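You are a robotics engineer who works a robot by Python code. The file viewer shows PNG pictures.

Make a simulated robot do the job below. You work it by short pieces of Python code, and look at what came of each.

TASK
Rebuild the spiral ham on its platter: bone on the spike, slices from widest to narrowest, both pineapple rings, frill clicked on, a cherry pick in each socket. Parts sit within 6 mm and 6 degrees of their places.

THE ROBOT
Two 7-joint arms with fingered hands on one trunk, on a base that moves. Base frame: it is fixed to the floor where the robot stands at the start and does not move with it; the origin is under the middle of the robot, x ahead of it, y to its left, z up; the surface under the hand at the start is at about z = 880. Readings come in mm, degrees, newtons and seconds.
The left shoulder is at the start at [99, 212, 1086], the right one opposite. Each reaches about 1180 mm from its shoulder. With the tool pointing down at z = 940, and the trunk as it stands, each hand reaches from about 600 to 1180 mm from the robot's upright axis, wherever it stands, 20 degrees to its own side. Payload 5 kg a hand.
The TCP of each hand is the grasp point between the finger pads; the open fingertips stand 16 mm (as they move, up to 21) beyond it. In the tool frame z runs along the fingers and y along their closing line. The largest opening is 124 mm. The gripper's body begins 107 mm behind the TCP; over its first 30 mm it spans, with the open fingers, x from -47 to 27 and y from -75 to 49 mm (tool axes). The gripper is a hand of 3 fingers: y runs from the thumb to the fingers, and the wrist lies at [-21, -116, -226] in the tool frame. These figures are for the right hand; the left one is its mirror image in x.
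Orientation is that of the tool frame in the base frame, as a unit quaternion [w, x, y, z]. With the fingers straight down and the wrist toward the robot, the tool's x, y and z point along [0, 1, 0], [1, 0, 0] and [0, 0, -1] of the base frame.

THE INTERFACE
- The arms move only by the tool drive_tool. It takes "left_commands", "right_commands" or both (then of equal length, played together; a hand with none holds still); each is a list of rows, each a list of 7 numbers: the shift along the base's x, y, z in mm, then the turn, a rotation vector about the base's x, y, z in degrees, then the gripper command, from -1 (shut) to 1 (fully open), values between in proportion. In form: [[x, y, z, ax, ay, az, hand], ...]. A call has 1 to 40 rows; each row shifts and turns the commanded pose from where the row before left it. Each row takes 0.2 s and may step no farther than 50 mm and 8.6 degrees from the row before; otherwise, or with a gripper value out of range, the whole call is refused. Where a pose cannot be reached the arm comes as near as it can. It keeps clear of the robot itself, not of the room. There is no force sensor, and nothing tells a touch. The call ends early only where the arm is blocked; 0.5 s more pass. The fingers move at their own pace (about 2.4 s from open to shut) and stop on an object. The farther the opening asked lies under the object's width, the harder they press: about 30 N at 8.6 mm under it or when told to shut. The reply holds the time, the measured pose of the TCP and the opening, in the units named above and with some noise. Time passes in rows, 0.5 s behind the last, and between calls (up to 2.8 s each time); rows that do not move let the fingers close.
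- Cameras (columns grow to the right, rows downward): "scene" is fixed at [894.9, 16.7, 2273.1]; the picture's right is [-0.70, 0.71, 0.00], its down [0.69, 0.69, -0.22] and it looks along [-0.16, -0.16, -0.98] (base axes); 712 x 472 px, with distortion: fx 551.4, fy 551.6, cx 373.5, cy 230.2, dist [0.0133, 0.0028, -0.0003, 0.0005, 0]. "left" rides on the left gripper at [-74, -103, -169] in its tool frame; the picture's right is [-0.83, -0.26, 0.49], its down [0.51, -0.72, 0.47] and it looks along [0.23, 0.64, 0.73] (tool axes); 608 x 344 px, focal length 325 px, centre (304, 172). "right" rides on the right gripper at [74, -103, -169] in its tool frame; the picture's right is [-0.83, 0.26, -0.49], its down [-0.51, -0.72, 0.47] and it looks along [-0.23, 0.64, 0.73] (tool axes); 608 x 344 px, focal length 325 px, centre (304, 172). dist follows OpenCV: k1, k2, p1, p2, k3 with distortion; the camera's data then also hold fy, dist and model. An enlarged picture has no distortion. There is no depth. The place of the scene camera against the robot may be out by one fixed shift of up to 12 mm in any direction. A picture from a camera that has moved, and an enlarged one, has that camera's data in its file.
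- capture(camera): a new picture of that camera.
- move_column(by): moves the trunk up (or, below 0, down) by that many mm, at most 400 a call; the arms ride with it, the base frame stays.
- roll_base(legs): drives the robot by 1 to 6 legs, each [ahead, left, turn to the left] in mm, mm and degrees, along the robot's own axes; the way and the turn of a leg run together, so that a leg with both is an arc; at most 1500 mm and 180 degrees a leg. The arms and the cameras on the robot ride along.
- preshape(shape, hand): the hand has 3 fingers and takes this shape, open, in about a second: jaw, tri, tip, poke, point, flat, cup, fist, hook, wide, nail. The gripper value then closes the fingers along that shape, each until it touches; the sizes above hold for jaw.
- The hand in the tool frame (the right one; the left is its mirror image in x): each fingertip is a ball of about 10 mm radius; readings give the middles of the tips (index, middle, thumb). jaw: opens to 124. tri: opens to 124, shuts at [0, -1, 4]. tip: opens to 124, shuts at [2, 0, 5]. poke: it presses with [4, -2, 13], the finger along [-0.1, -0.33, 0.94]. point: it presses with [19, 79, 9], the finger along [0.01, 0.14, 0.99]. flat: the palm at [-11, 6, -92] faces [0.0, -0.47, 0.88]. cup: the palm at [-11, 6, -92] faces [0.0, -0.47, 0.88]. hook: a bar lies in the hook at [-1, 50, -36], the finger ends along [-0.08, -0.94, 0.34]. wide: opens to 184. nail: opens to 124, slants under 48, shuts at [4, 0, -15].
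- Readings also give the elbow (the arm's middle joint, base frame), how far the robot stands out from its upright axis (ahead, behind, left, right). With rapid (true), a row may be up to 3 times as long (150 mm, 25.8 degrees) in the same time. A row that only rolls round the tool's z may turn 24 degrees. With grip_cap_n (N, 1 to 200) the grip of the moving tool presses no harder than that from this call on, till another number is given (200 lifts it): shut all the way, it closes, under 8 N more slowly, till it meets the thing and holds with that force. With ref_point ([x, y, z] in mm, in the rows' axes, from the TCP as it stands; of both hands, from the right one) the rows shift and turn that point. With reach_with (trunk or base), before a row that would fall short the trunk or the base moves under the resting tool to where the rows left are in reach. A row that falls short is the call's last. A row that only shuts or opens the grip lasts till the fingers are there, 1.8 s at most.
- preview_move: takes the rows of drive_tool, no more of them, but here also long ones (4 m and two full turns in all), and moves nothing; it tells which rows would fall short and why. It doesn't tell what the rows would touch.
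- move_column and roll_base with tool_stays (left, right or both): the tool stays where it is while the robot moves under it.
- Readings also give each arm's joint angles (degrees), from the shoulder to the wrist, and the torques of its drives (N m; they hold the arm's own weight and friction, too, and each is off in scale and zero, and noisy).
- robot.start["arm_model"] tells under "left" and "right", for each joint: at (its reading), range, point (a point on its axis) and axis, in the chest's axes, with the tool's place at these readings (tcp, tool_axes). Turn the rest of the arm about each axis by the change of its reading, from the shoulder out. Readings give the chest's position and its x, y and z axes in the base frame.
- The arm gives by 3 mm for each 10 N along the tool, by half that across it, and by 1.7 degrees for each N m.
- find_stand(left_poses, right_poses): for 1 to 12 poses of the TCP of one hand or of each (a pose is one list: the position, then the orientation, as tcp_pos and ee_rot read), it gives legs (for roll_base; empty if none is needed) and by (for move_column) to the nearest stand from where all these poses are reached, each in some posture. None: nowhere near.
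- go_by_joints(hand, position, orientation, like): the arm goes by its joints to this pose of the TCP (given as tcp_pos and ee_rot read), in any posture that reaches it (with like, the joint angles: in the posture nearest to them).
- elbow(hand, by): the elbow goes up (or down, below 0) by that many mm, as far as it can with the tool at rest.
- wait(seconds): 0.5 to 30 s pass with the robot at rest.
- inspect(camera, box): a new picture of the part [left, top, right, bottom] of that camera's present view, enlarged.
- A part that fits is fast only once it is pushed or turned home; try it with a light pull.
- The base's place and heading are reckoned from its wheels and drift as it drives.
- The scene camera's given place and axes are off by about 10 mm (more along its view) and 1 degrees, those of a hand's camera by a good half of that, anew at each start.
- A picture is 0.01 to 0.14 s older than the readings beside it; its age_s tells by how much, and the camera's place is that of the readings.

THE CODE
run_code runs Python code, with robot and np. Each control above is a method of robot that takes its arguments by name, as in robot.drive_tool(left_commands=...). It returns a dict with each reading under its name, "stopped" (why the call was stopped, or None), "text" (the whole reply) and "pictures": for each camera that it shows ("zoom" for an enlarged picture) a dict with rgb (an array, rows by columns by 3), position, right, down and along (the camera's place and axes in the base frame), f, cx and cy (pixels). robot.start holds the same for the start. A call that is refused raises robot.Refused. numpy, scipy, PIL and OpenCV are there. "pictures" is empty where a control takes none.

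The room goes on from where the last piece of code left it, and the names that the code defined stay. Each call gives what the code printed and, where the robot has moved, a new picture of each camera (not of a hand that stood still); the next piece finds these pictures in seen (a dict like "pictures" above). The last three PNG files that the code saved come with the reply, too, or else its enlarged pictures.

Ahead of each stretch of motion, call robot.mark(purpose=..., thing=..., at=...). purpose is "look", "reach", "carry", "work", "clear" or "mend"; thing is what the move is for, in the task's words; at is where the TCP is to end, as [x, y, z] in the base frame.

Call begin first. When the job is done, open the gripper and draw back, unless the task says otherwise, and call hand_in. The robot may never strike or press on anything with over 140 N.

Request:
begin()

```text
The code runs in /workdir/runs/start0.
t: 0.0
left_tcp_pos: [848.9, 137.4, 1211.7]
left_ee_rot: [0.0, 0.707, 0.707, 0.001]
left_gripper_width: 123.5
left_shape: jaw
left_fingertips: [[-8.8, 70.8, 3.6], [15.3, 72.2, 5.6], [0.0, -73.0, 2.3]]
left_joint angles: [123.5, 22.0, -36.4, 85.1, 45.9, -115.2, 34.8]
left_joint torques: [45.7, -0.14, 11.44, 6.08, -0.15, 1.05, 0.12]
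left_elbow: [552.3, 371.8, 1092.0]
right_tcp_pos: [572.2, -500.8, 1191.6]
right_ee_rot: [0.0, 0.707, 0.707, 0.0]
right_gripper_width: 123.7
right_shape: jaw
right_fingertips: [[8.6, 71.6, 4.6], [-16.5, 71.7, 4.7], [0.0, -71.2, 2.0]]
right_joint angles: [44.9, 99.0, 28.7, 111.6, 97.4, -87.2, 25.8]
right_joint torques: [17.72, 26.01, 9.84, -7.95, 0.03, 1.82, -0.27]
right_elbow: [117.1, -681.6, 1183.7]
trunk travel left (down, up): [-275.0, 288.0]
robot x, y, heading: [1.1, -1.3, 0.0]
stands out: [944.0, 297.0, 465.0, 765.0]
chest position: [82.4, -0.4, 1097.7]
chest axes: [[0.8074, 0.0, -0.59], [0.0, 1.0, 0.0], [0.59, 0.0, 0.8074]]
at 0 s; pictures: scene, right, left
```

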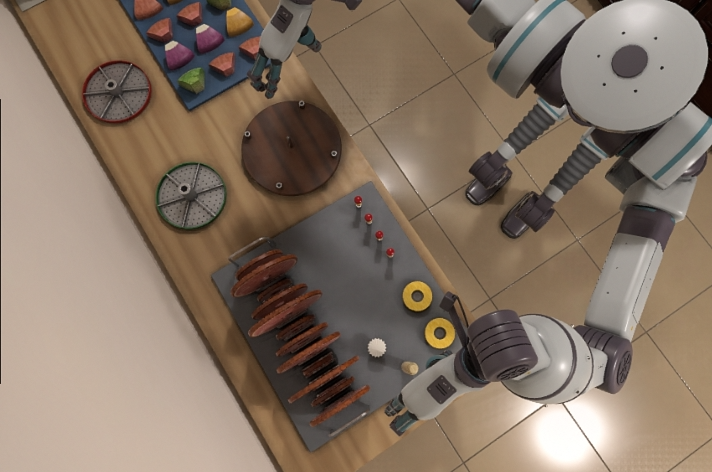

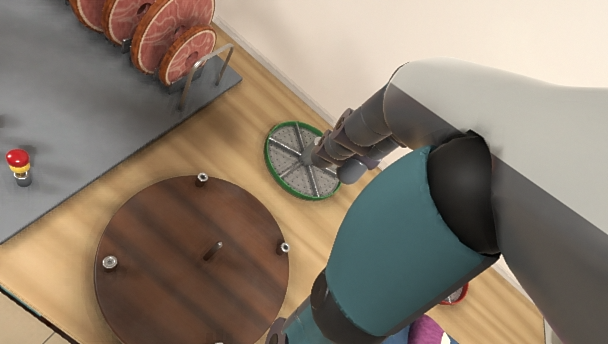

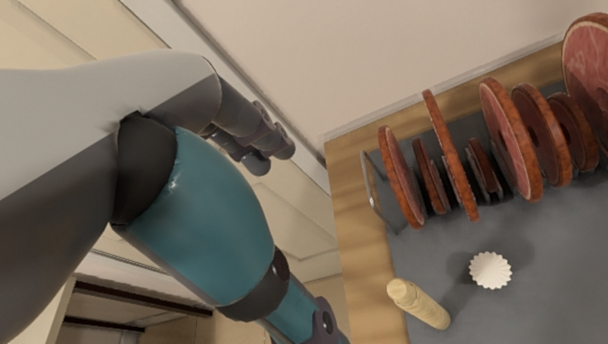

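```python
import numpy as np, json
from PIL import Image
print(robot.start.keys())
for k,v in robot.start['pictures'].items():
    print(k,{a:(b if a!='rgb' else b.shape) for a,b in v.items()})
print(robot.start['arm_model'])
def save(p,name,scale=1):
    im=Image.fromarray(p['rgb'] if isinstance(p,dict) else p)
    if scale!=1: im=im.resize((int(im.width*scale),int(im.height*scale)),Image.LANCZOS)
    im.save(name)
Z={}
r=robot.inspect(camera='scene',box=[200,230,400,460]); Z['s_rack']=r['pictures']['zoom']; save(Z['s_rack'],'a.png')
r=robot.inspect(camera='scene',box=[330,180,480,400]); Z['s_small']=r['pictures']['zoom']; save(Z['s_small'],'b.png')
r=robot.inspect(camera='scene',box=[230,90,355,205]); Z['s_plat']=r['pictures']['zoom']; save(Z['s_plat'],'c.png')
for k,v in Z.items():
    print(k,{a:(b if a!='rgb' else b.shape) for a,b in v.items()})
print(r['text'])
```

```text
dict_keys(['stopped', 'text', 't', 'left_tcp_pos', 'left_ee_rot', 'left_gripper_width', 'left_shape', 'left_fingertips', 'left_joint angles', 'left_joint torques', 'left_elbow', 'right_tcp_pos', 'right_ee_rot', 'right_gripper_width', 'right_shape', 'right_fingertips', 'right_joint angles', 'right_joint torques', 'right_elbow', 'trunk travel left (down, up)', 'robot x, y, heading', 'stands out', 'chest position', 'chest axes', 'pictures', 'arm_model'])
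scene {'position': array([ 894.9,   16.7, 2273.1]), 'right': array([-0.7043,  0.7099,  0.    ]), 'down': array([ 0.6924,  0.6868, -0.2212]), 'along': array([-0.157 , -0.1558, -0.9752]), 'f': 551.4, 'cx': 373.5, 'cy': 230.2, 'fy': 551.6, 'dist': array([ 0.0133,  0.0028, -0.0003,  0.0005,  0.    ]), 'model': 'radial', 'age_s': 0.037, 'rgb': (472, 712, 3)}
right {'position': array([ 468.7, -426.6, 1360.1]), 'right': array([ 0.2617, -0.8307,  0.4914]), 'down': array([-0.7225, -0.5063, -0.4709]), 'along': array([ 0.6399, -0.2318, -0.7327]), 'f': 325.3, 'cx': 304.0, 'cy': 172.0, 'age_s': 0.054, 'rgb': (344, 608, 3)}
left {'position': array([ 745.3,   64.1, 1381.1]), 'right': array([-0.2631, -0.8307, -0.4906]), 'down': array([-0.7214,  0.507 , -0.4717]), 'along': array([ 0.6406,  0.2299, -0.7327]), 'f': 325.3, 'cx': 304.0, 'cy': 172.0, 'age_s': 0.027, 'rgb': (344, 608, 3)}
{'left': {'at': [123.52, 22.02, -36.44, 85.09, 45.9, -115.17, 34.81], 'range': [[-66.0, 170.0], [-23.0, 147.0], [-147.0, 147.0], [2.0, 144.0], [-164.0, 164.0], [-115.0, 115.0], [-172.0, 172.0]], 'point': [[20.0, 127.9, 0.0], [20.0, 211.7, 0.0], [130.9, 265.5, 73.5], [380.4, 371.3, 273.4], [381.8, 313.4, 407.2], [324.3, 158.3, 657.8], [376.9, 158.3, 641.9]], 'axis': [[0.0, -1.0, 0.0], [-0.5523, 0.0, 0.8337], [-0.7728, -0.375, -0.512], [0.5795, -0.7458, -0.3286], [0.1915, 0.5166, -0.8346], [-0.1655, -0.8211, -0.5462], [-0.957, 0.0, 0.2899]], 'slides': [False, False, False, False, False, False, False], 'tcp': [550.8, 137.0, 544.0], 'tool_axes': [[0.0, 1.0, -0.0002], [0.8075, 0.0001, 0.5899], [0.5899, -0.0001, -0.8075]]}, 'right': {'at': [44.91, 98.99, 28.68, 111.64, 97.39, -87.21, 25.78], 'range': [[-66.0, 170.0], [-23.0, 147.0], [-147.0, 147.0], [2.0, 144.0], [-164.0, 164.0], [-115.0, 115.0], [-172.0, 172.0]],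 'point': [[20.0, -128.0, 0.0], [20.0, -211.7, 0.0], [4.2, -353.5, 15.9], [-22.5, -681.6, 87.2], [21.1, -652.2, 223.2], [113.3, -521.9, 477.6], [166.0, -521.9, 461.6]], 'axis': [[0.0, -1.0, 0.0], [-0.7083, 0.0, -0.7059], [-0.1103, -0.9877, 0.1107], [-0.9516, 0.1371, 0.275], [0.3072, 0.434, 0.8469], [0.1256, -0.9007, 0.416], [0.9572, -0.0003, -0.2896]], 'slides': [False, False, False, False, False, False, False], 'tcp': [339.9, -500.6, 363.9], 'tool_axes': [[0.0004, 1.0, 0.0004], [0.8073, -0.0006, 0.5901], [0.5901, 0.0, -0.8073]]}}
s_rack {'position': array([ 894.9,   16.7, 2273.1]), 'right': array([-0.7043,  0.7099,  0.    ]), 'down': array([ 0.6924,  0.6868, -0.2212]), 'along': array([-0.157 , -0.1558, -0.9752]), 'f': 1141.0, 'cx': 507.8, 'cy': 0.2, 'age_s': 0.037, 'rgb': (475, 712, 3)}
s_small {'position': array([ 894.9,   16.7, 2273.1]), 'right': array([-0.7043,  0.7099,  0.    ]), 'down': array([ 0.6924,  0.6868, -0.2212]), 'along': array([-0.157 , -0.1558, -0.9752]), 'f': 1191.3, 'cx': 288.0, 'cy': 108.2, 'age_s': 0.037, 'rgb': (475, 712, 3)}
s_plat {'position': array([ 894.9,   16.7, 2273.1]), 'right': array([-0.7043,  0.7099,  0.    ]), 'down': array([ 0.6924,  0.6868, -0.2212]), 'along': array([-0.157 , -0.1558, -0.9752]), 'f': 2279.4, 'cx': 690.5, 'cy': 578.6, 'age_s': 0.037, 'rgb': (475, 712, 3)}
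4.13 times; it has an f, cx and cy of its own
at 0 s; pictures: a.png, b.png, c.png
```

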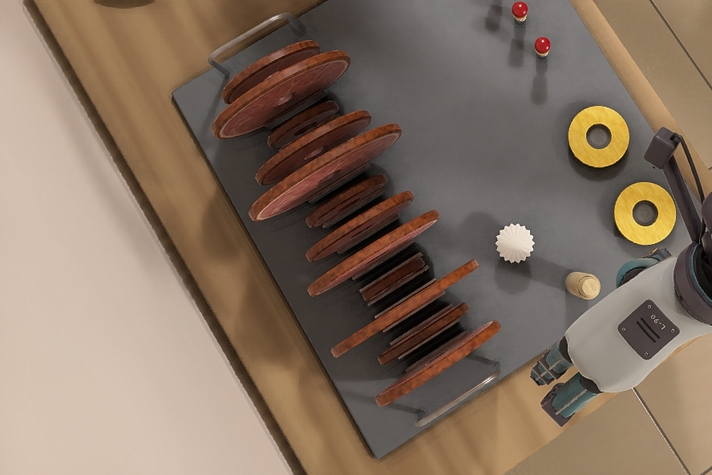

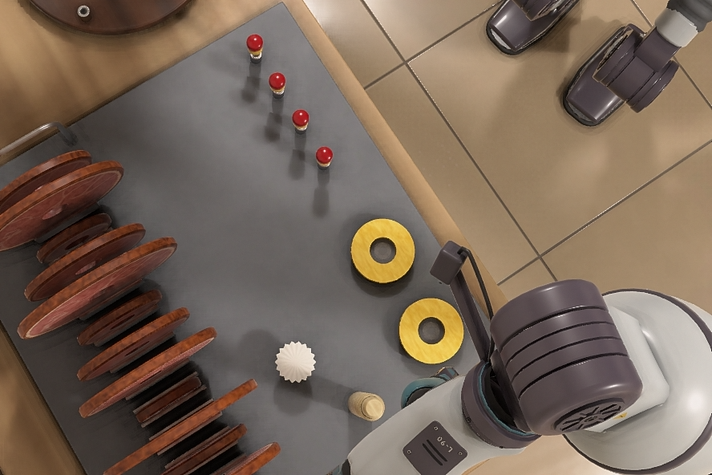

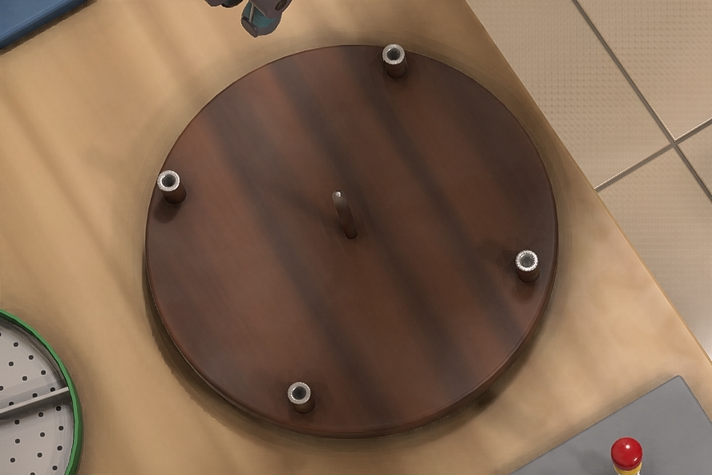

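```python
def zoom(cam,box,name=None,key=None):
    r=robot.inspect(camera=cam,box=list(map(int,box))); p=r['pictures']['zoom']
    if key: Z[key]=p
    if name: save(p,name)
    return p
zoom('scene',[220,240,340,345],'a.png','s_r1')
zoom('scene',[260,320,385,440],'b.png','s_r2')
zoom('left',[360,0,608,240],'c.png','l_r1')
```

```text
at 0 s; pictures: a.png, b.png, c.png
```

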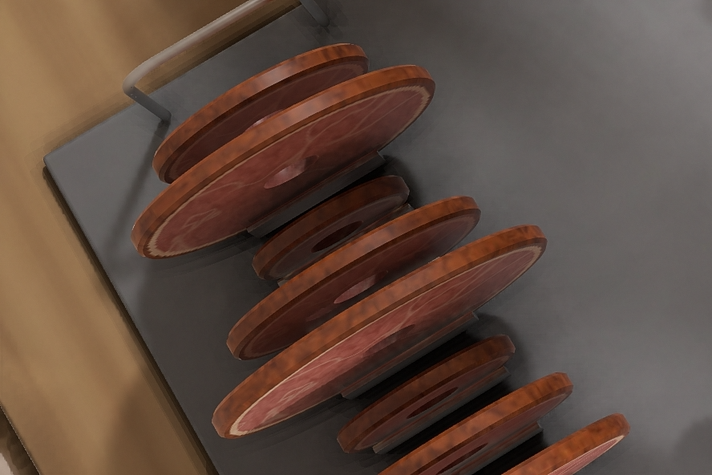

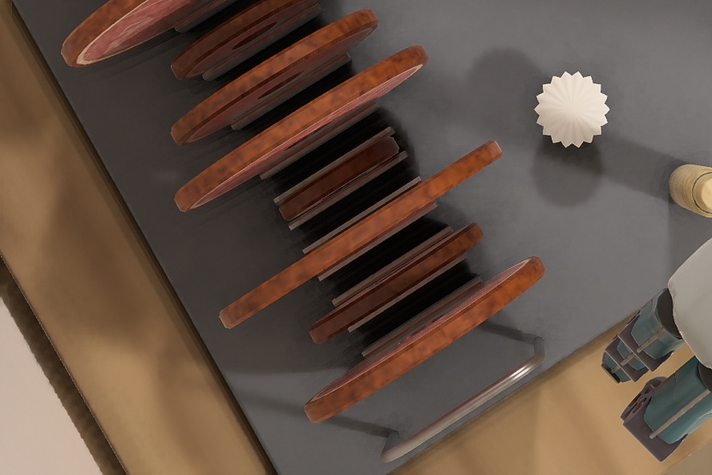

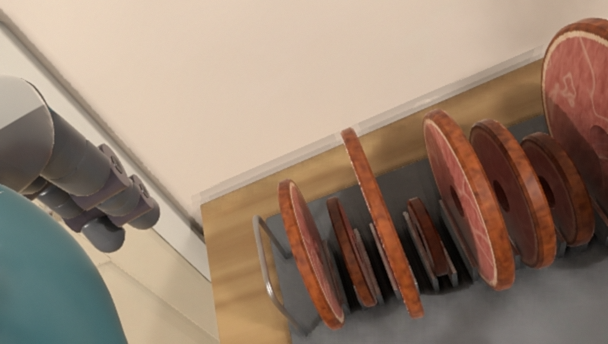

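```python
zoom('left',[370,235,540,344],'a.png','l_b')
zoom('right',[0,0,260,150],'b.png','r_r')
zoom('right',[0,130,310,344],'c.png','r_p')
```

```text
at 0 s; pictures: a.png, b.png, c.png
```

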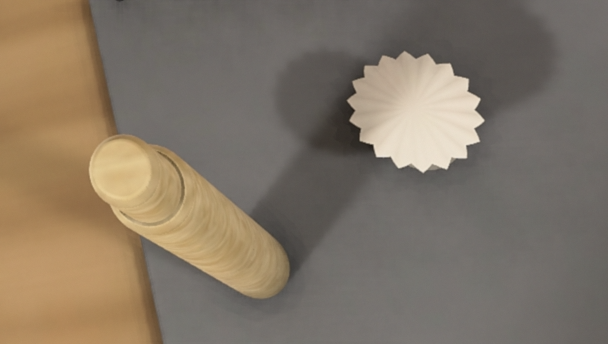

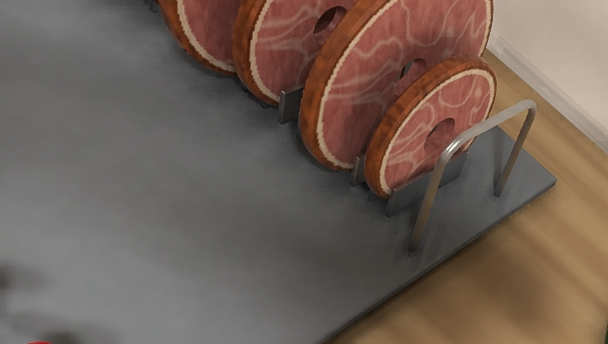

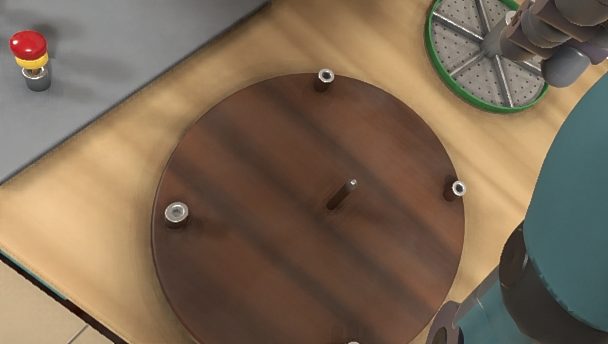

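```python
import cv2
from scipy.spatial.transform import Rotation as Rot
from scipy.optimize import least_squares
def ray(p,u,v):
    x=(u-p['cx'])/p['f']; y=(v-p['cy'])/p.get('fy',p['f'])
    if 'dist' in p:
        K=np.array([[p['f'],0,p['cx']],[0,p.get('fy',p['f']),p['cy']],[0,0,1]])
        x,y=cv2.undistortPoints(np.array([[[u,v]]],float),K,np.array(p['dist']))[0,0]
    d=x*np.array(p['right'])+y*np.array(p['down'])+np.array(p['along'])
    return np.array(p['position'],float),d/np.linalg.norm(d)
def onz(p,u,v,z):
    o,d=ray(p,u,v); return o+d*(z-o[2])/d[2]
def proj(p,X):
    X=np.atleast_2d(X)-p['position']
    a=X@p['along']; x=X@p['right']/a; y=X@p['down']/a
    if 'dist' in p:
        k1,k2,p1,p2,k3=p['dist']; r2=x*x+y*y; s=1+k1*r2+k2*r2*r2
        x,y=x*s+2*p1*x*y+p2*(r2+2*x*x), y*s+p1*(r2+2*y*y)+2*p2*x*y
    return np.stack([x*p['f']+p['cx'],y*p.get('fy',p['f'])+p['cy']],-1)
def tri(obs):
    A=np.zeros((3,3));b=np.zeros(3);R=[]
    for p,u,v in obs:
        o,d=ray(p,u,v);M=np.eye(3)-np.outer(d,d);A+=M;b+=M@o;R.append((o,M))
    X=np.linalg.solve(A,b)
    return X,[round(float(np.linalg.norm(M@(X-o))),1) for o,M in R]
np.set_printoptions(precision=1,suppress=True,linewidth=160)
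zoom('scene',[335,185,415,264],'a.png','s_pick')
zoom('right',[0,130,100,200],'b.png','r_pick')
zoom('scene',[355,275,470,390],'c.png','s_ring')
print('spike top',tri([(Z['s_plat'],338,195),(Z['r_p'],353,183)]))
print('spike base',tri([(Z['s_plat'],350,233),(Z['r_p'],333,204)]))
print('sockA',tri([(Z['s_plat'],299,393),(Z['r_p'],326,76)]))
print('sockB',tri([(Z['s_plat'],168,182),(Z['r_p'],459,188)]))
print('sockC',tri([(Z['s_plat'],526,260),(Z['r_p'],176,212)]))
print('frill',tri([(Z['s_r2'],572,108),(Z['l_b'],415,108)]))
print('bone',tri([(Z['s_small'],373,408),(Z['l_b'],121,168)]))
```

```text
spike top (array([ 655.3, -500.4,  949.4]), [21.1, 21.1])
spike base (array([ 656. , -500.7,  888.5]), [21.5, 21.5])
sockA (array([ 754.5, -436.1,  914.7]), [21.9, 21.9])
sockB (array([ 721.8, -607.8,  893.8]), [18.8, 18.8])
sockC (array([ 590.7, -396.8,  929.4]), [23.3, 23.3])
frill (array([875.9,  13.7, 825.4]), [5.3, 5.3])
bone (array([ 851.5,  110.1, 1033.1]), [12.5, 12.5])
at 0 s; pictures: a.png, b.png, c.png
```

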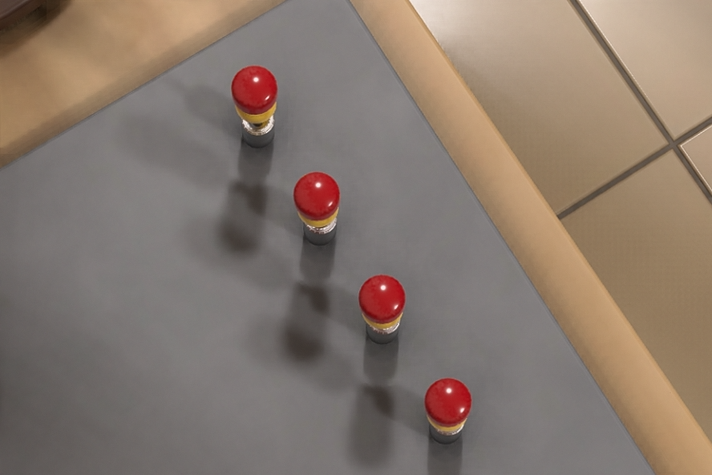

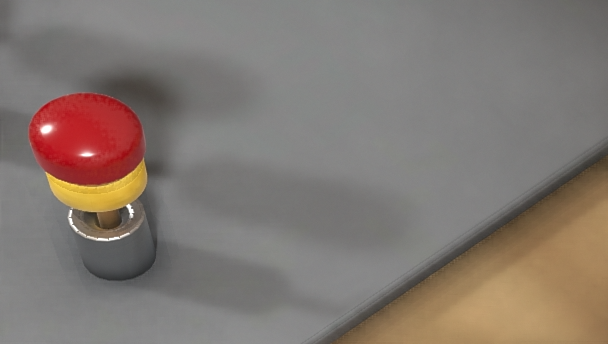

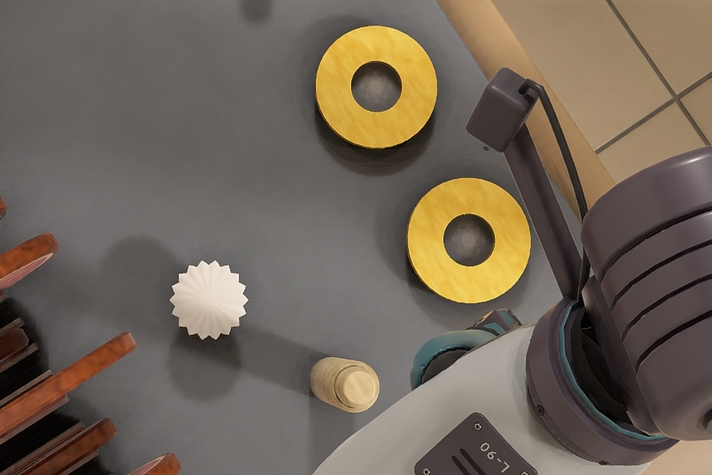

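```python
S0=robot.start
def Rq(q): return Rot.from_quat([q[1],q[2],q[3],q[0]]).as_matrix()
def qR(R):
    q=Rot.from_matrix(R).as_quat(); q=np.array([q[3],q[0],q[1],q[2]]); return q if q[0]>=0 else -q
def tips(st,h): return np.array(st[h+'_tcp_pos'])+np.array(st[h+'_fingertips'])@Rq(st[h+'_ee_rot']).T
def mark_img(p,pts,name,scale=1,col=(0,255,0),rad=3,uv=None):
    im=np.ascontiguousarray(p['rgb']).copy()
    if scale!=1: im=cv2.resize(im,None,fx=scale,fy=scale,interpolation=cv2.INTER_CUBIC)
    U=proj(p,pts) if uv is None else uv
    for u,v in U:
        cv2.circle(im,(int(round((u+.5)*scale-.5)),int(round((v+.5)*scale-.5))),rad,col,-1 if rad<=2 else 1)
    Image.fromarray(im).save(name)
p=zoom('scene',[235,25,355,104],None,'s_rh'); mark_img(p,tips(S0,'right'),'a.png'); print(proj(p,tips(S0,'right')))
p=zoom('scene',[365,345,485,445],None,'s_lh'); mark_img(p,tips(S0,'left'),'b.png'); print(proj(p,tips(S0,'left')))
p=zoom('right',[230,90,420,344],None,'r_h'); mark_img(p,tips(S0,'right'),'c.png'); print(proj(p,tips(S0,'right')))
for nm,uv in dict(e1=(265,15),e2=(455,283),b1=(20,15),b2=(280,470),t1=(371,181),t2=(211,274),t3=(311,451)).items():
    print(nm,onz(S0['pictures']['scene'],*uv,880))
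```

```text
[[308.8 431.9]
 [260.9 387. ]
 [575.9 158. ]]
[[271.1 304.7]
 [313.2 352.8]
 [540.2  50.8]]
[[302.1  90.7]
 [336.7 112.6]
 [238.5 366.9]]
e1 [ 443.5 -864.4  880. ]
e2 [622.6  37.4 880. ]
b1 [  931.4 -1350.9   880. ]
b2 [1236.3   45.2  880. ]
t1 [ 580.6 -304.5  880. ]
t2 [1042.7 -418.8  880. ]
t3 [1156.    66.8  880. ]
at 0 s; pictures: a.png, b.png, c.png
```

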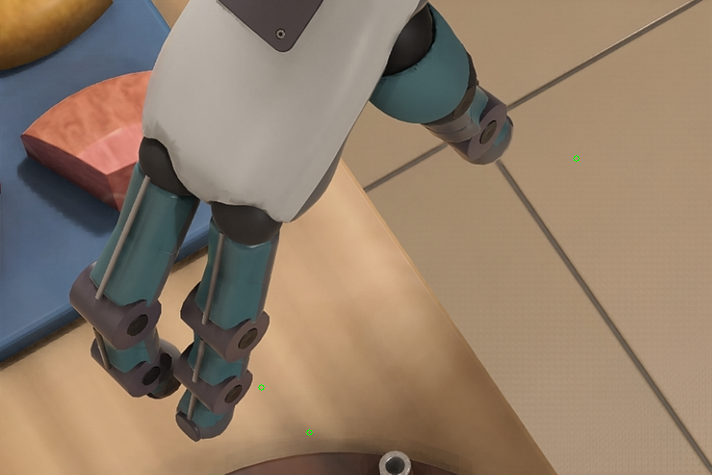

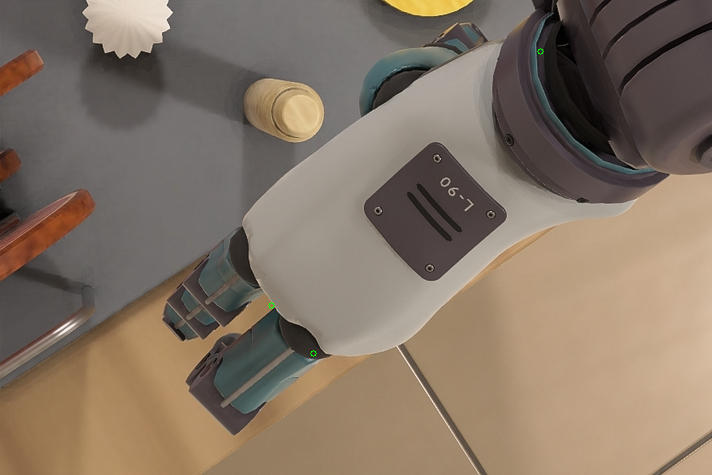

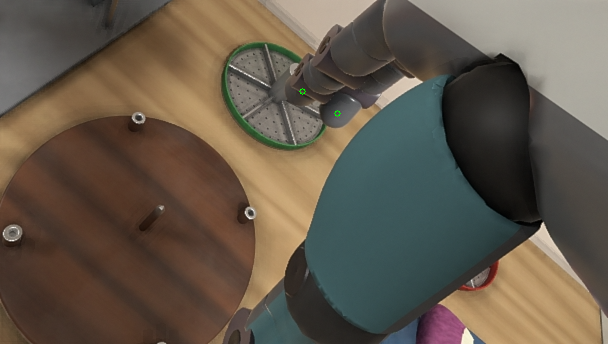

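```python
zoom('left',[315,125,435,240],'a.png','l_c')
zoom('scene',[275,390,385,465],'b.png','s_c')
zoom('right',[150,10,350,210],'c.png','r_c')
```

```text
at 0 s; pictures: a.png, b.png, c.png
```

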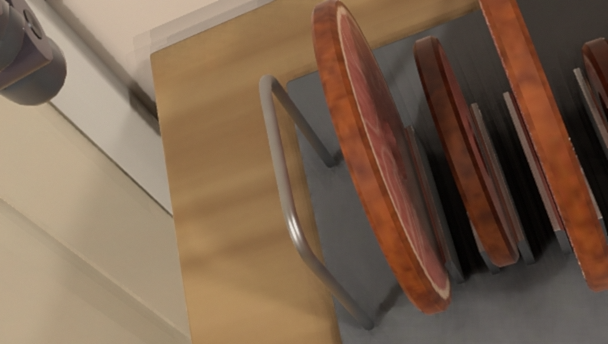

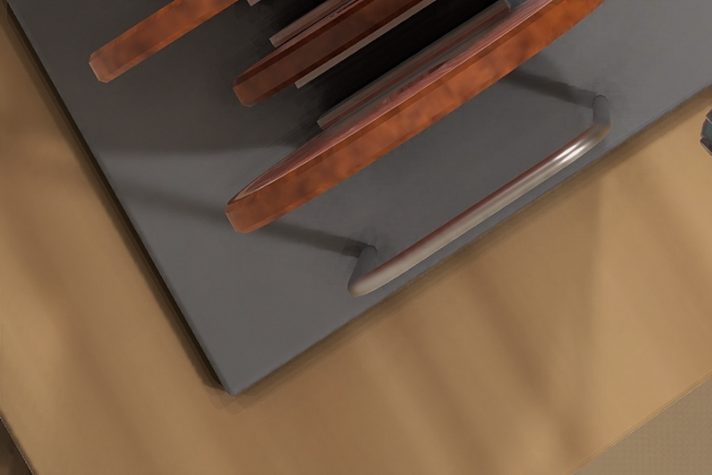

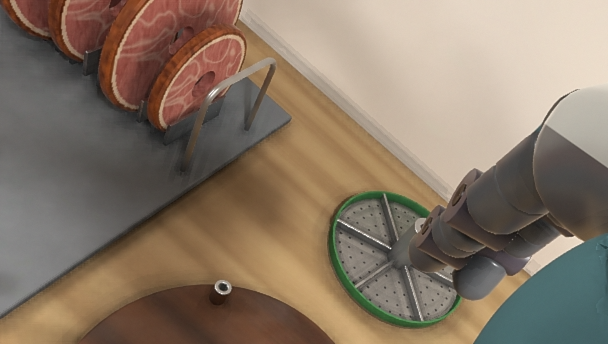

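```python
zoom('scene',[140,150,280,300],'a.png','s_g')
zoom('left',[470,0,608,210],'b.png','l_r2')
zoom('left',[200,90,330,190],'c.png','l_h')
mark_img(Z['l_h'],tips(S0,'left'),'c.png'); print(proj(Z['l_h'],tips(S0,'left')))
```

```text
[[373.5 231.1]
 [292.2 284.6]
 [544.  944.8]]
at 0 s; pictures: a.png, b.png, c.png
```

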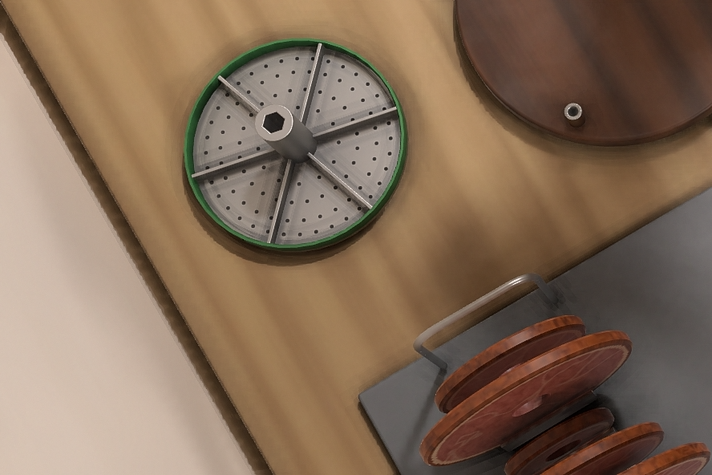

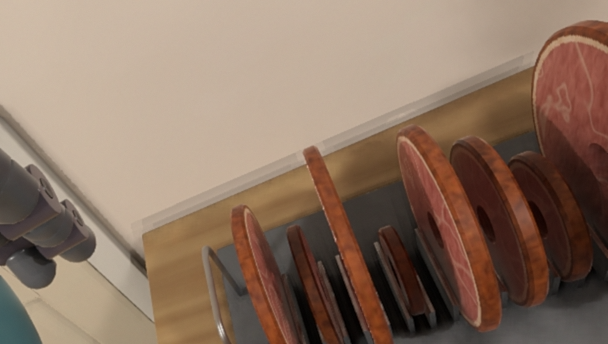

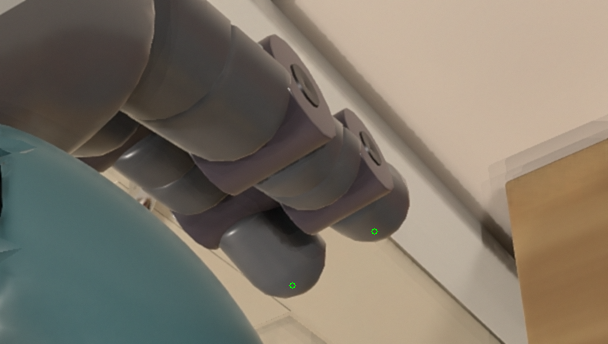

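```python
CAL={'scene':np.zeros(6),'left':np.zeros(6),'right':np.zeros(6)}
def camof(p):
    return p.get('cam') or ('scene' if p['position'][2]>2200 else None)
for k,p in Z.items(): p['cam']={'s':'scene','l':'left','r':'right'}[k[0]]
for k,p in S0['pictures'].items(): p['cam']=k; Z[k[0]+'_0']=p
def cor(p,cal=None):
    c=(cal or CAL)[p['cam']]
    R=np.stack([p['right'],p['down'],p['along']],1)
    u,_,vt=np.linalg.svd(R); R=u@vt
    q=dict(p); q['position']=np.array(p['position'])+R@c[:3]
    R2=R@Rot.from_rotvec(np.radians(c[3:])).as_matrix()
    q['right'],q['down'],q['along']=R2.T
    return q
OBS=[] # (pic key, point id, u,v, sigma px)
KNOWN={}
def ob(pid,*a):
    for t in a:
        OBS.append((t[0],pid,t[1],t[2],t[3] if len(t)>3 else 1.5))
ob('spike_top',('s_plat',338,195),('r_p',353,183),('r_h',161,209))
ob('sA',('s_plat',299,393),('r_p',326,76),('r_c',223,287),('s_g',573,111))
ob('sB',('s_plat',168,182),('r_p',459,188))
ob('sC',('s_plat',526,260),('r_p',176,212))
ob('ch1',('s_pick',254,89,2),('r_pick',87,138,4))
ob('trFR',('s_r1',45,158,2),('r_r',556,180,2),('r_c',291,119),('s_g',359,396))
ob('trFL',('s_c',233,393,2),('l_c',288,81,2))
ob('hL1',('s_c',367,251,2),('l_c',332,161,2))
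ob('hL2',('s_c',600,102,2),('l_c',367,324,2))
ob('hR1',('r_r',499,193,2),('s_g',444,368,2))
ob('hR2',('r_r',414,250,3),('s_g',556,309,3))
ob('frill',('s_r2',572,109,3),('l_b',415,110,4))
ob('bonetop',('s_ring',359,387,2),('l_b',121,168,3),('s_lh',300,114,2))
ob('gw1',('s_g',372,208,2),('r_c',337,221,2))
ob('gw2',('s_g',396,110,2),('r_c',355,287,2))
ob('gw3',('s_g',271,244,2),('r_c',385,194,2))
ob('gw4',('s_g',320,42,2),('r_c',421,320,2))
tr=tips(S0,'right'); tl=tips(S0,'left')
KNOWN.update(ri=tr[0],rm=tr[1],rt=tr[2],li=tl[0],lm=tl[1])
ob('rm',('s_rh',163,366,8),('r_h',338,111,3))
ob('rt',('s_rh',486,135,8))
ob('li',('l_h',370,203,5),('s_lh',190,312,12))
ob('lm',('l_h',288,260,5),('s_lh',224,364,10))
PTS={}
ZPRI={'trFR':(886,5),'trFL':(886,5),'hL1':(886,5),'hL2':(886,5),'hR1':(886,5),'hR2':(886,5)}
def BA(verbose=True):
    ids=sorted({o[1] for o in OBS}-set(KNOWN))
    for i in ids:
        if i not in PTS:
            oo=[(cor(Z[o[0]]),o[2],o[3]) for o in OBS if o[1]==i]
            PTS[i]=tri(oo)[0]
    x0=np.concatenate([CAL['scene'],CAL['left'],CAL['right']]+[PTS[i] for i in ids])
    sig=np.array([10,10,14,.8,.8,.8]+[4,4,4,.5,.5,.5]*2)
    keys=sorted({o[0] for o in OBS})
    def f(x,det=False):
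        cal={'scene':x[:6],'left':x[6:12],'right':x[12:18]}
        P=dict(zip(ids,x[18:].reshape(-1,3))); P.update(KNOWN)
        C={k:cor(Z[k],cal) for k in keys}
        r=[x[:18]/sig]
        for k,i,u,v,s in OBS:
            e=(proj(C[k],P[i])[0]-[u,v])
            if det and np.linalg.norm(e/s)>1.5: print(k,i,e)
            r.append(e/s)
        for i,(z,s) in ZPRI.items():
            if i in P: r.append([(P[i][2]-z)/s])
        return np.concatenate(r)
    s=least_squares(f,x0,loss='soft_l1',f_scale=2)
    x=s.x; CAL.update(scene=x[:6],left=x[6:12],right=x[12:18]); PTS.update(zip(ids,x[18:].reshape(-1,3)))
    if verbose:
        f(x,True)
        with np.printoptions(precision=2): print(CAL); print('sd',np.sqrt(np.diag(np.linalg.inv(s.jac.T@s.jac)))[:18])
        for i in ids: print(i,PTS[i])
BA()
```

```text
{'scene': array([10.43,  1.21, 12.93, -0.01,  1.14, -0.06]), 'left': array([ 2.25,  3.25,  3.07, -0.6 , -0.42,  0.05]), 'right': array([ 0.69,  0.79,  9.77, -0.04,  0.09, -0.38])}
sd [7.94 7.5  4.06 0.34 0.39 0.2  1.8  1.9  3.53 0.39 0.34 0.38 2.15 2.15 2.65 0.32 0.32 0.34]
bonetop [ 831.5  117.9 1074.7]
ch1 [ 628.5 -248.4  948.9]
frill [849.1  33.6 923.5]
gw1 [ 903.5 -487.7  891.8]
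gw2 [ 835.  -535.3  893.2]
gw3 [ 979.9 -522.2  894.7]
gw4 [ 839.8 -618.8  898.4]
hL1 [1057.9   91.4  887.1]
hL2 [959.7 116.  887.7]
hR1 [ 951.4 -351.5  891. ]
hR2 [ 856.9 -326.9  884.4]
sA [ 737.6 -422.5  922.7]
sB [ 701.2 -580.   923.7]
sC [ 579.4 -385.7  923. ]
spike_top [ 640.2 -483.   964.6]
trFL [1127.4   91.5  884.5]
trFR [1012.7 -383.3  885.4]
at 0 s; pictures: none, as the robot has not moved
```

```python
E={1:('s_r1',(158,172),(364,53)),2:('s_r1',(138,248),(431,78)),3:('s_r1',(257,272),(403,182)),4:('s_r1',(233,350),(476,205)),
5:('s_r1',(219,428),(543,234)),6:('s_r1',(342,445),(510,343)),7:('s_r2',(176,137),(373,17)),8:('s_r2',(180,203),(423,53)),
9:('s_r2',(284,213),(397,143)),10:('s_r2',(224,321),(498,147)),11:('s_r2',(314,336),(480,230)),12:('s_r2',(310,413),(541,265))}
nn=np.array([0.235,0.972,0]); aa=np.array([0.972,-0.235,0])
SL={}
for i,(k,e1,e2) in E.items():
    p=cor(Z[k]); R=60
    for _ in range(5):
        A=onz(p,*e1,886+R);B=onz(p,*e2,886+R);R=np.linalg.norm(A-B)/2
    c=(A+B)/2; d=(A-B)/2/R
    SL[i]=dict(c=c,R=R)
    print(i,'D %.1f'%(2*R),c,'yaw %.1f'%np.degrees(np.arctan2(d[1],d[0])),'along %.1f across %.1f'%(c@nn,c@aa))
print(sorted([(round(2*s['R'],1),i) for i,s in SL.items()],reverse=True))
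```

```text
1 D 123.7 [ 910.1 -302.3  947.9] yaw -14.2 along -80.0 across 955.7
2 D 172.2 [ 918.8 -268.2  972.1] yaw -14.3 along -44.8 across 956.1
3 D 89.5 [ 926.7 -235.5  930.7] yaw -12.9 along -11.1 across 956.1
4 D 144.0 [ 934.6 -202.   958. ] yaw -14.0 along 23.3 across 955.9
5 D 188.0 [ 942.5 -168.8  980. ] yaw -14.1 along 57.4 across 955.8
6 D 100.7 [ 951.1 -135.1  936.4] yaw -13.9 along 92.1 across 956.2
7 D 132.4 [ 959.  -102.3  952.2] yaw -14.0 along 125.9 across 956.2
8 D 161.3 [967.  -69.  966.7] yaw -13.9 along 160.2 across 956.1
9 D 77.2 [974.1 -34.9 924.6] yaw -14.0 along 195.0 across 955.0
10 D 180.1 [983.3  -2.1 976.1] yaw -13.6 along 229.0 across 956.3
11 D 111.7 [991.   31.5 941.9] yaw -13.6 along 263.5 across 955.8
12 D 152.4 [999.2  64.7 962.2] yaw -13.8 along 297.7 across 956.0
[(np.float64(188.0), 5), (np.float64(180.1), 10), (np.float64(172.2), 2), (np.float64(161.3), 8), (np.float64(152.4), 12), (np.float64(144.0), 4), (np.float64(132.4), 7), (np.float64(123.7), 1), (np.float64(111.7), 11), (np.float64(100.7), 6), (np.float64(89.5), 3), (np.float64(77.2), 9)]
at 0 s; pictures: none, as the robot has not moved
```

```python
def circ(c,n,R,N=120):
    n=np.array(n,float);n/=np.linalg.norm(n)
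    a=np.cross(n,[0,0,1.]) if abs(n[2])<.9 else np.cross(n,[0,1.,0]); a/=np.linalg.norm(a); b=np.cross(n,a)
    t=np.linspace(0,2*np.pi,N,endpoint=False)
    return np.array(c)+R*(np.outer(np.cos(t),a)+np.outer(np.sin(t),b))
def overlay(p,curves,name,scale=1.5,cols=[(0,255,0),(0,255,255),(255,255,0),(255,0,255)],dots=True,gain=1.0):
    im=np.clip(p['rgb'].astype(float)*gain,0,255).astype(np.uint8)
    im=cv2.resize(im,None,fx=scale,fy=scale,interpolation=cv2.INTER_CUBIC)
    q=cor(p)
    for j,c in enumerate(curves):
        c=np.atleast_2d(c); ok=(c-q['position'])@q['along']>20
        U=(proj(q,c[ok])+.5)*scale-.5
        for u,v in U:
            if 0<=u<im.shape[1] and 0<=v<im.shape[0]: cv2.circle(im,(int(round(u)),int(round(v))),1 if len(c)>8 else 3,cols[j%len(cols)],-1 if len(c)>8 else 1)
    if name: Image.fromarray(im).save(name)
    return im
nn=np.array([np.sin(np.radians(13.85)),np.cos(np.radians(13.85)),0]); aa=np.array([nn[1],-nn[0],0]); zz=np.array([0,0,1.])
cur=[]
for i,s in SL.items():
    cur.append(np.vstack([circ(s['c']+nn*d,nn,s['R'],60) for d in(-5.5,5.5)]))
overlay(Z['l_r1'],cur,'a.png',2,gain=1.3); overlay(Z['r_r'],cur[:5],'b.png',2,gain=1.3); overlay(Z['s_r2'],cur,'c.png',1.7,gain=1.3)
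```

```text
at 0 s; pictures: a.png, b.png, c.png
```

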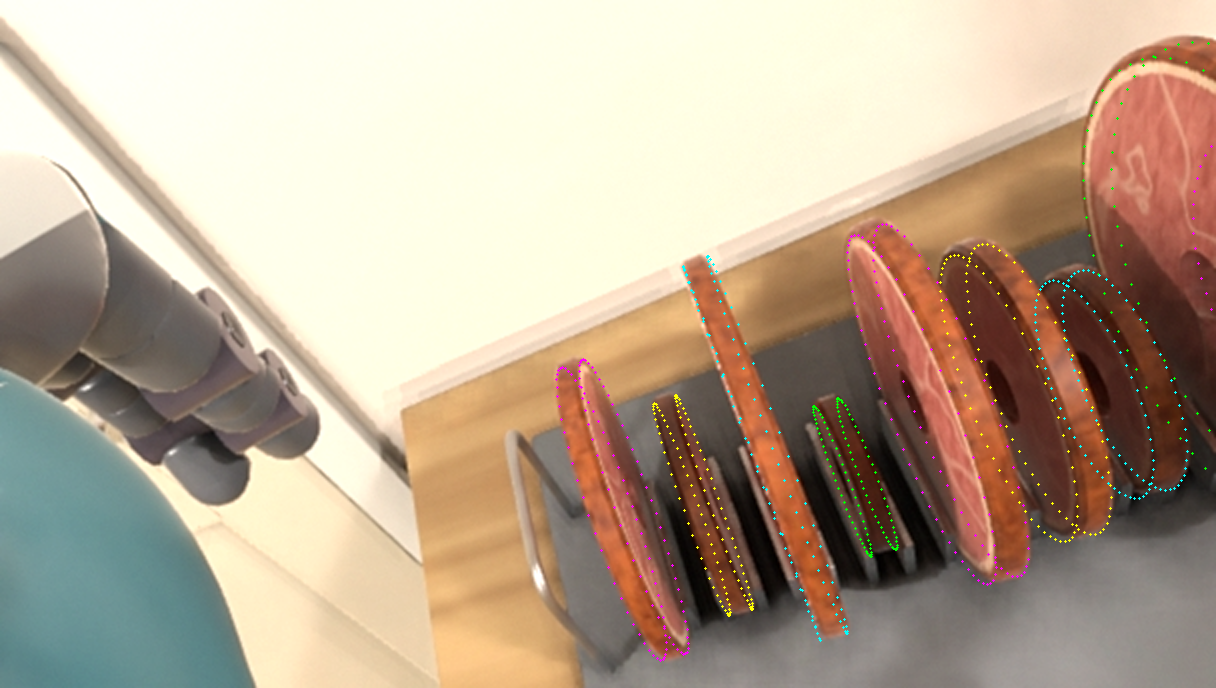

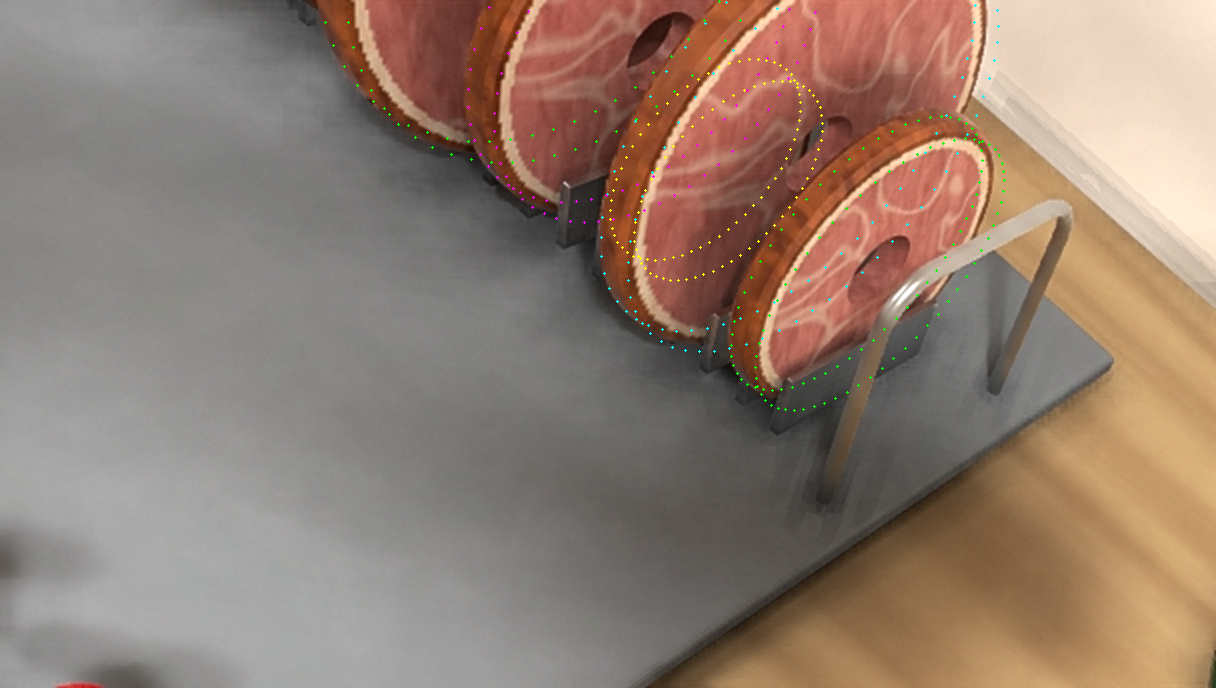

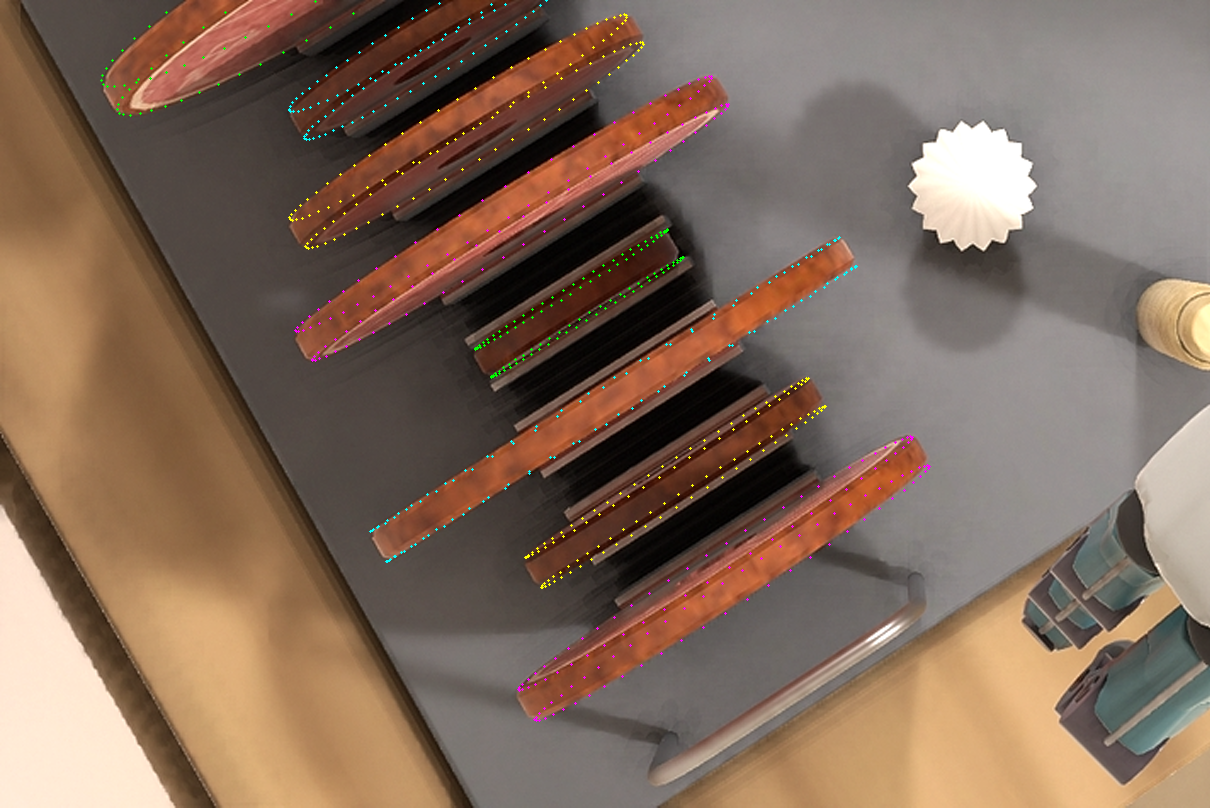

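```python
AM=S0['arm_model']
def fk(h,q,st=None,full=False):
    m=AM[h]; st=st or S0
    R=np.eye(3);t=np.zeros(3);pts=[]
    for j in range(7):
        a=np.array(m['axis'][j]);a=a/np.linalg.norm(a);p=np.array(m['point'][j])
        pts.append(R@p+t)
        Rj=Rot.from_rotvec(a*np.radians(q[j]-m['at'][j])).as_matrix()
        t=R@(p-Rj@p)+t;R=R@Rj
    C=np.array(st['chest axes']).T;c=np.array(st['chest position'])
    P=C@(R@np.array(m['tcp'])+t)+c; RR=C@R@np.array(m['tool_axes']).T
    if full: return P,RR,np.array(pts)@C.T+c
    return P,RR
print(fk('right',S0['right_joint angles'],full=True))
def ik(h,P,R,q0,st=None,w=0.02):
    rg=np.array(AM[h]['range'])
    def f(q):
        p,r=fk(h,q,st)
        return np.concatenate([(p-P),Rot.from_matrix(r@R.T).as_rotvec()*300,w*(q-q0),0.5*w*(q-rg.mean(1))])
    s=least_squares(f,np.clip(q0,rg[:,0]+1,rg[:,1]-1),bounds=(rg[:,0],rg[:,1]))
    return s.x,np.linalg.norm(s.fun[:6])
zoom('scene',[392,350,432,384],'a.png','s_bone')
zoom('left',[375,262,476,336],'b.png','l_bone')
zoom('left',[440,235,541,300],'c.png','l_frill')
sc=cor(Z['s_0'])
for nm,uv in dict(bb1=(188,111),bb2=(262,68),f1=(222,66),f2=(250,48),f3=(192,80),e1=(265,15),e2=(455,283)).items(): print(nm,onz(sc,*uv,890))
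p=cor(Z['s_plat'])
print('sD',onz(p,393,54,923),'spike base',[onz(p,350,232,z) for z in(895,900,905)])
print('rim',[onz(p,*uv,900) for uv in[(147,235),(557,235),(355,45),(352,427)]])
p=cor(Z['s_ring'])
for c,e1,e2,h1,h2 in[((376,87),(316,87),(437,87),(351,87),(402,87)),((469,240),(407,240),(531,240),(443,240),(495,240))]:
    print('ring',onz(p,*c,898),np.linalg.norm(onz(p,*e1,898)-onz(p,*e2,898)),np.linalg.norm(onz(p,*h1,898)-onz(p,*h2,898)))
p=cor(Z['s_pick'])
for uv in[(254,89),(316,195),(382,298),(448,401)]: print('cherry',onz(p,*uv,949))
```

```text
(array([ 571.6, -501.1, 1191.2]), array([[ 0.,  1.,  0.],
       [ 1., -0.,  0.],
       [ 0.,  0., -1.]]), array([[  98.5, -128.4, 1085.9],
       [  98.5, -212.1, 1085.9],
       [  95.2, -353.9, 1108.1],
       [ 115.7, -682. , 1181.5],
       [ 231.1, -652.7, 1265.6],
       [ 455.7, -522.5, 1416.7],
       [ 488.8, -522.5, 1372.7]]))
bb1 [ 762.6 -753.2  890. ]
bb2 [ 538.3 -707.4  890. ]
f1 [ 611.  -787.6  890. ]
f2 [ 520.7 -774.2  890. ]
f3 [ 695.7 -813.2  890. ]
e1 [ 422.6 -819.4  890. ]
e2 [598.9  63.5 890. ]
sD [ 542.2 -543.8  923. ] spike base [array([ 638.8, -486.7,  895. ]), array([ 639.7, -484.8,  900. ]), array([ 640.6, -483. ,  905. ])]
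rim [array([ 731.4, -573.6,  900. ]), array([ 548.7, -391. ,  900. ]), array([ 549.3, -575.4,  900. ]), array([ 727.2, -390.9,  900. ])]
ring [690.   19.1 898. ] 72.44662892868432 30.53534921467583
ring [716.6 120.2 898. ] 73.2700449584463 30.72614090279557
cherry [ 628.7 -248.6  949. ]
cherry [ 642.7 -199.   949. ]
cherry [ 654.4 -149.8  949. ]
cherry [ 665.9 -101.2  949. ]
at 0 s; pictures: a.png, b.png, c.png
```

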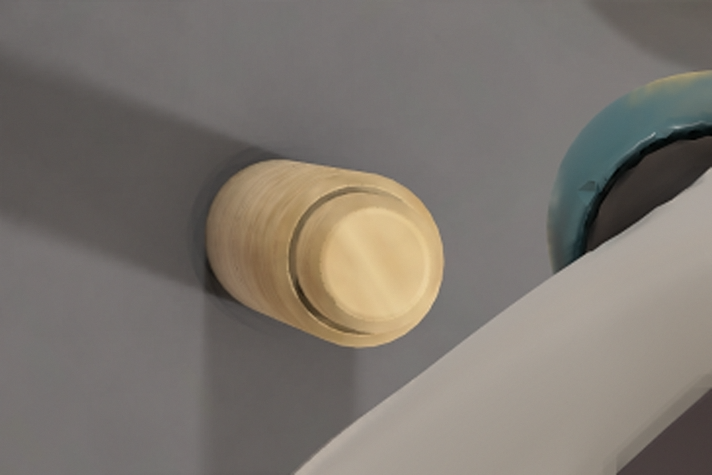

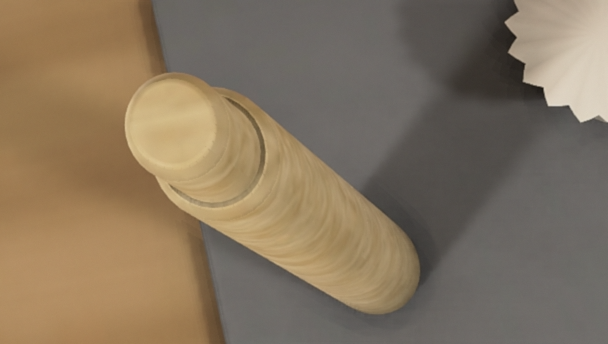

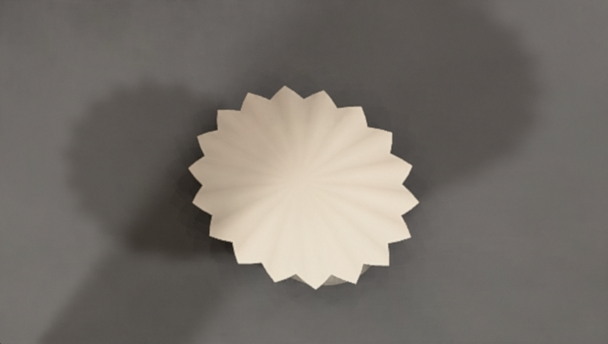

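```python
b=PTS['bonetop'].copy()
def bonecur(b,ztop,r1=8,r2=10.5,r3=13,zs=22,zb=886):
    return [circ([b[0],b[1],ztop],zz,r1,40),circ([b[0],b[1],ztop-zs],zz,r2,40),circ([b[0],b[1],ztop-zs-2],zz,r3,40),circ([b[0],b[1],zb],zz,r3,40)]
overlay(Z['s_bone'],bonecur(b,1074.7),'a.png',1.3);overlay(Z['l_bone'],bonecur(b,1074.7),'b.png',1.5)
def Rzy(z,y):
    z=np.array(z,float);z/=np.linalg.norm(z);y=np.array(y,float);y=y-z*(y@z);y/=np.linalg.norm(y);return np.stack([np.cross(y,z),y,z],1)
def hv(az): return np.array([np.cos(np.radians(az)),np.sin(np.radians(az)),0])
SP=np.array([640.2,-483,0])
q0=np.array(S0['right_joint angles'])
def path_ik(h,poses,q):
    out=[]
    for P,R in poses:
        q,e=ik(h,P,R,q);out.append((q,e))
    return out
def interp(P0,R0,P1,R1,n):
    w=Rot.from_matrix(R1@R0.T).as_rotvec()
    return [(P0+(P1-P0)*s,Rot.from_rotvec(w*s).as_matrix()@R0) for s in np.linspace(0,1,n+1)[1:]]
P0=np.array(S0['right_tcp_pos']);R0=Rq(S0['right_ee_rot'])
for tilt in(0,25):
  z=-zz*np.cos(np.radians(tilt))+aa*np.sin(np.radians(tilt))
  for i in (5,12):
    Rp=Rzy(z,nn);Pp=SL[i]['c']-z*(SL[i]['R']-18)
    q,e=path_ik('right',interp(P0,R0,Pp,Rp,8),q0)[-1];print('pick',tilt,i,q,round(e,1),fk('right',q,full=True)[2][3])
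    if i==5: q5,P5,R5=q,Pp,Rp
for az in(-14,8,30,56,77):
    Rl=Rzy(hv(az),-zz)
    for z in(1120,950):
        Pl=SP-hv(az)*76+zz*z
        q,e=path_ik('right',interp(P5,R5,Pl,Rl,12),q5)[-1];print('place',az,z,q,round(e,1),fk('right',q,full=True)[2][3], round(np.degrees(Rot.from_matrix(Rl@R5.T).magnitude())))
```

```text
Traceback (most recent call last):
  File "code12", line 5, in <module>
    overlay(Z['s_bone'],bonecur(b,1074.7),'a.png',1.3);overlay(Z['l_bone'],bonecur(b,1074.7),'b.png',1.5)
    ~~~~~~~^^^^^^^^^^^^^^^^^^^^^^^^^^^^^^^^^^^^^^^^^^^
  File "code10", line 10, in overlay
    q=cor(p)
  File "code8", line 8, in cor
    c=(cal or CAL)[p['cam']]
                   ~^^^^^^^
KeyError: 'cam'
at 0 s; pictures: none, as the robot has not moved
```

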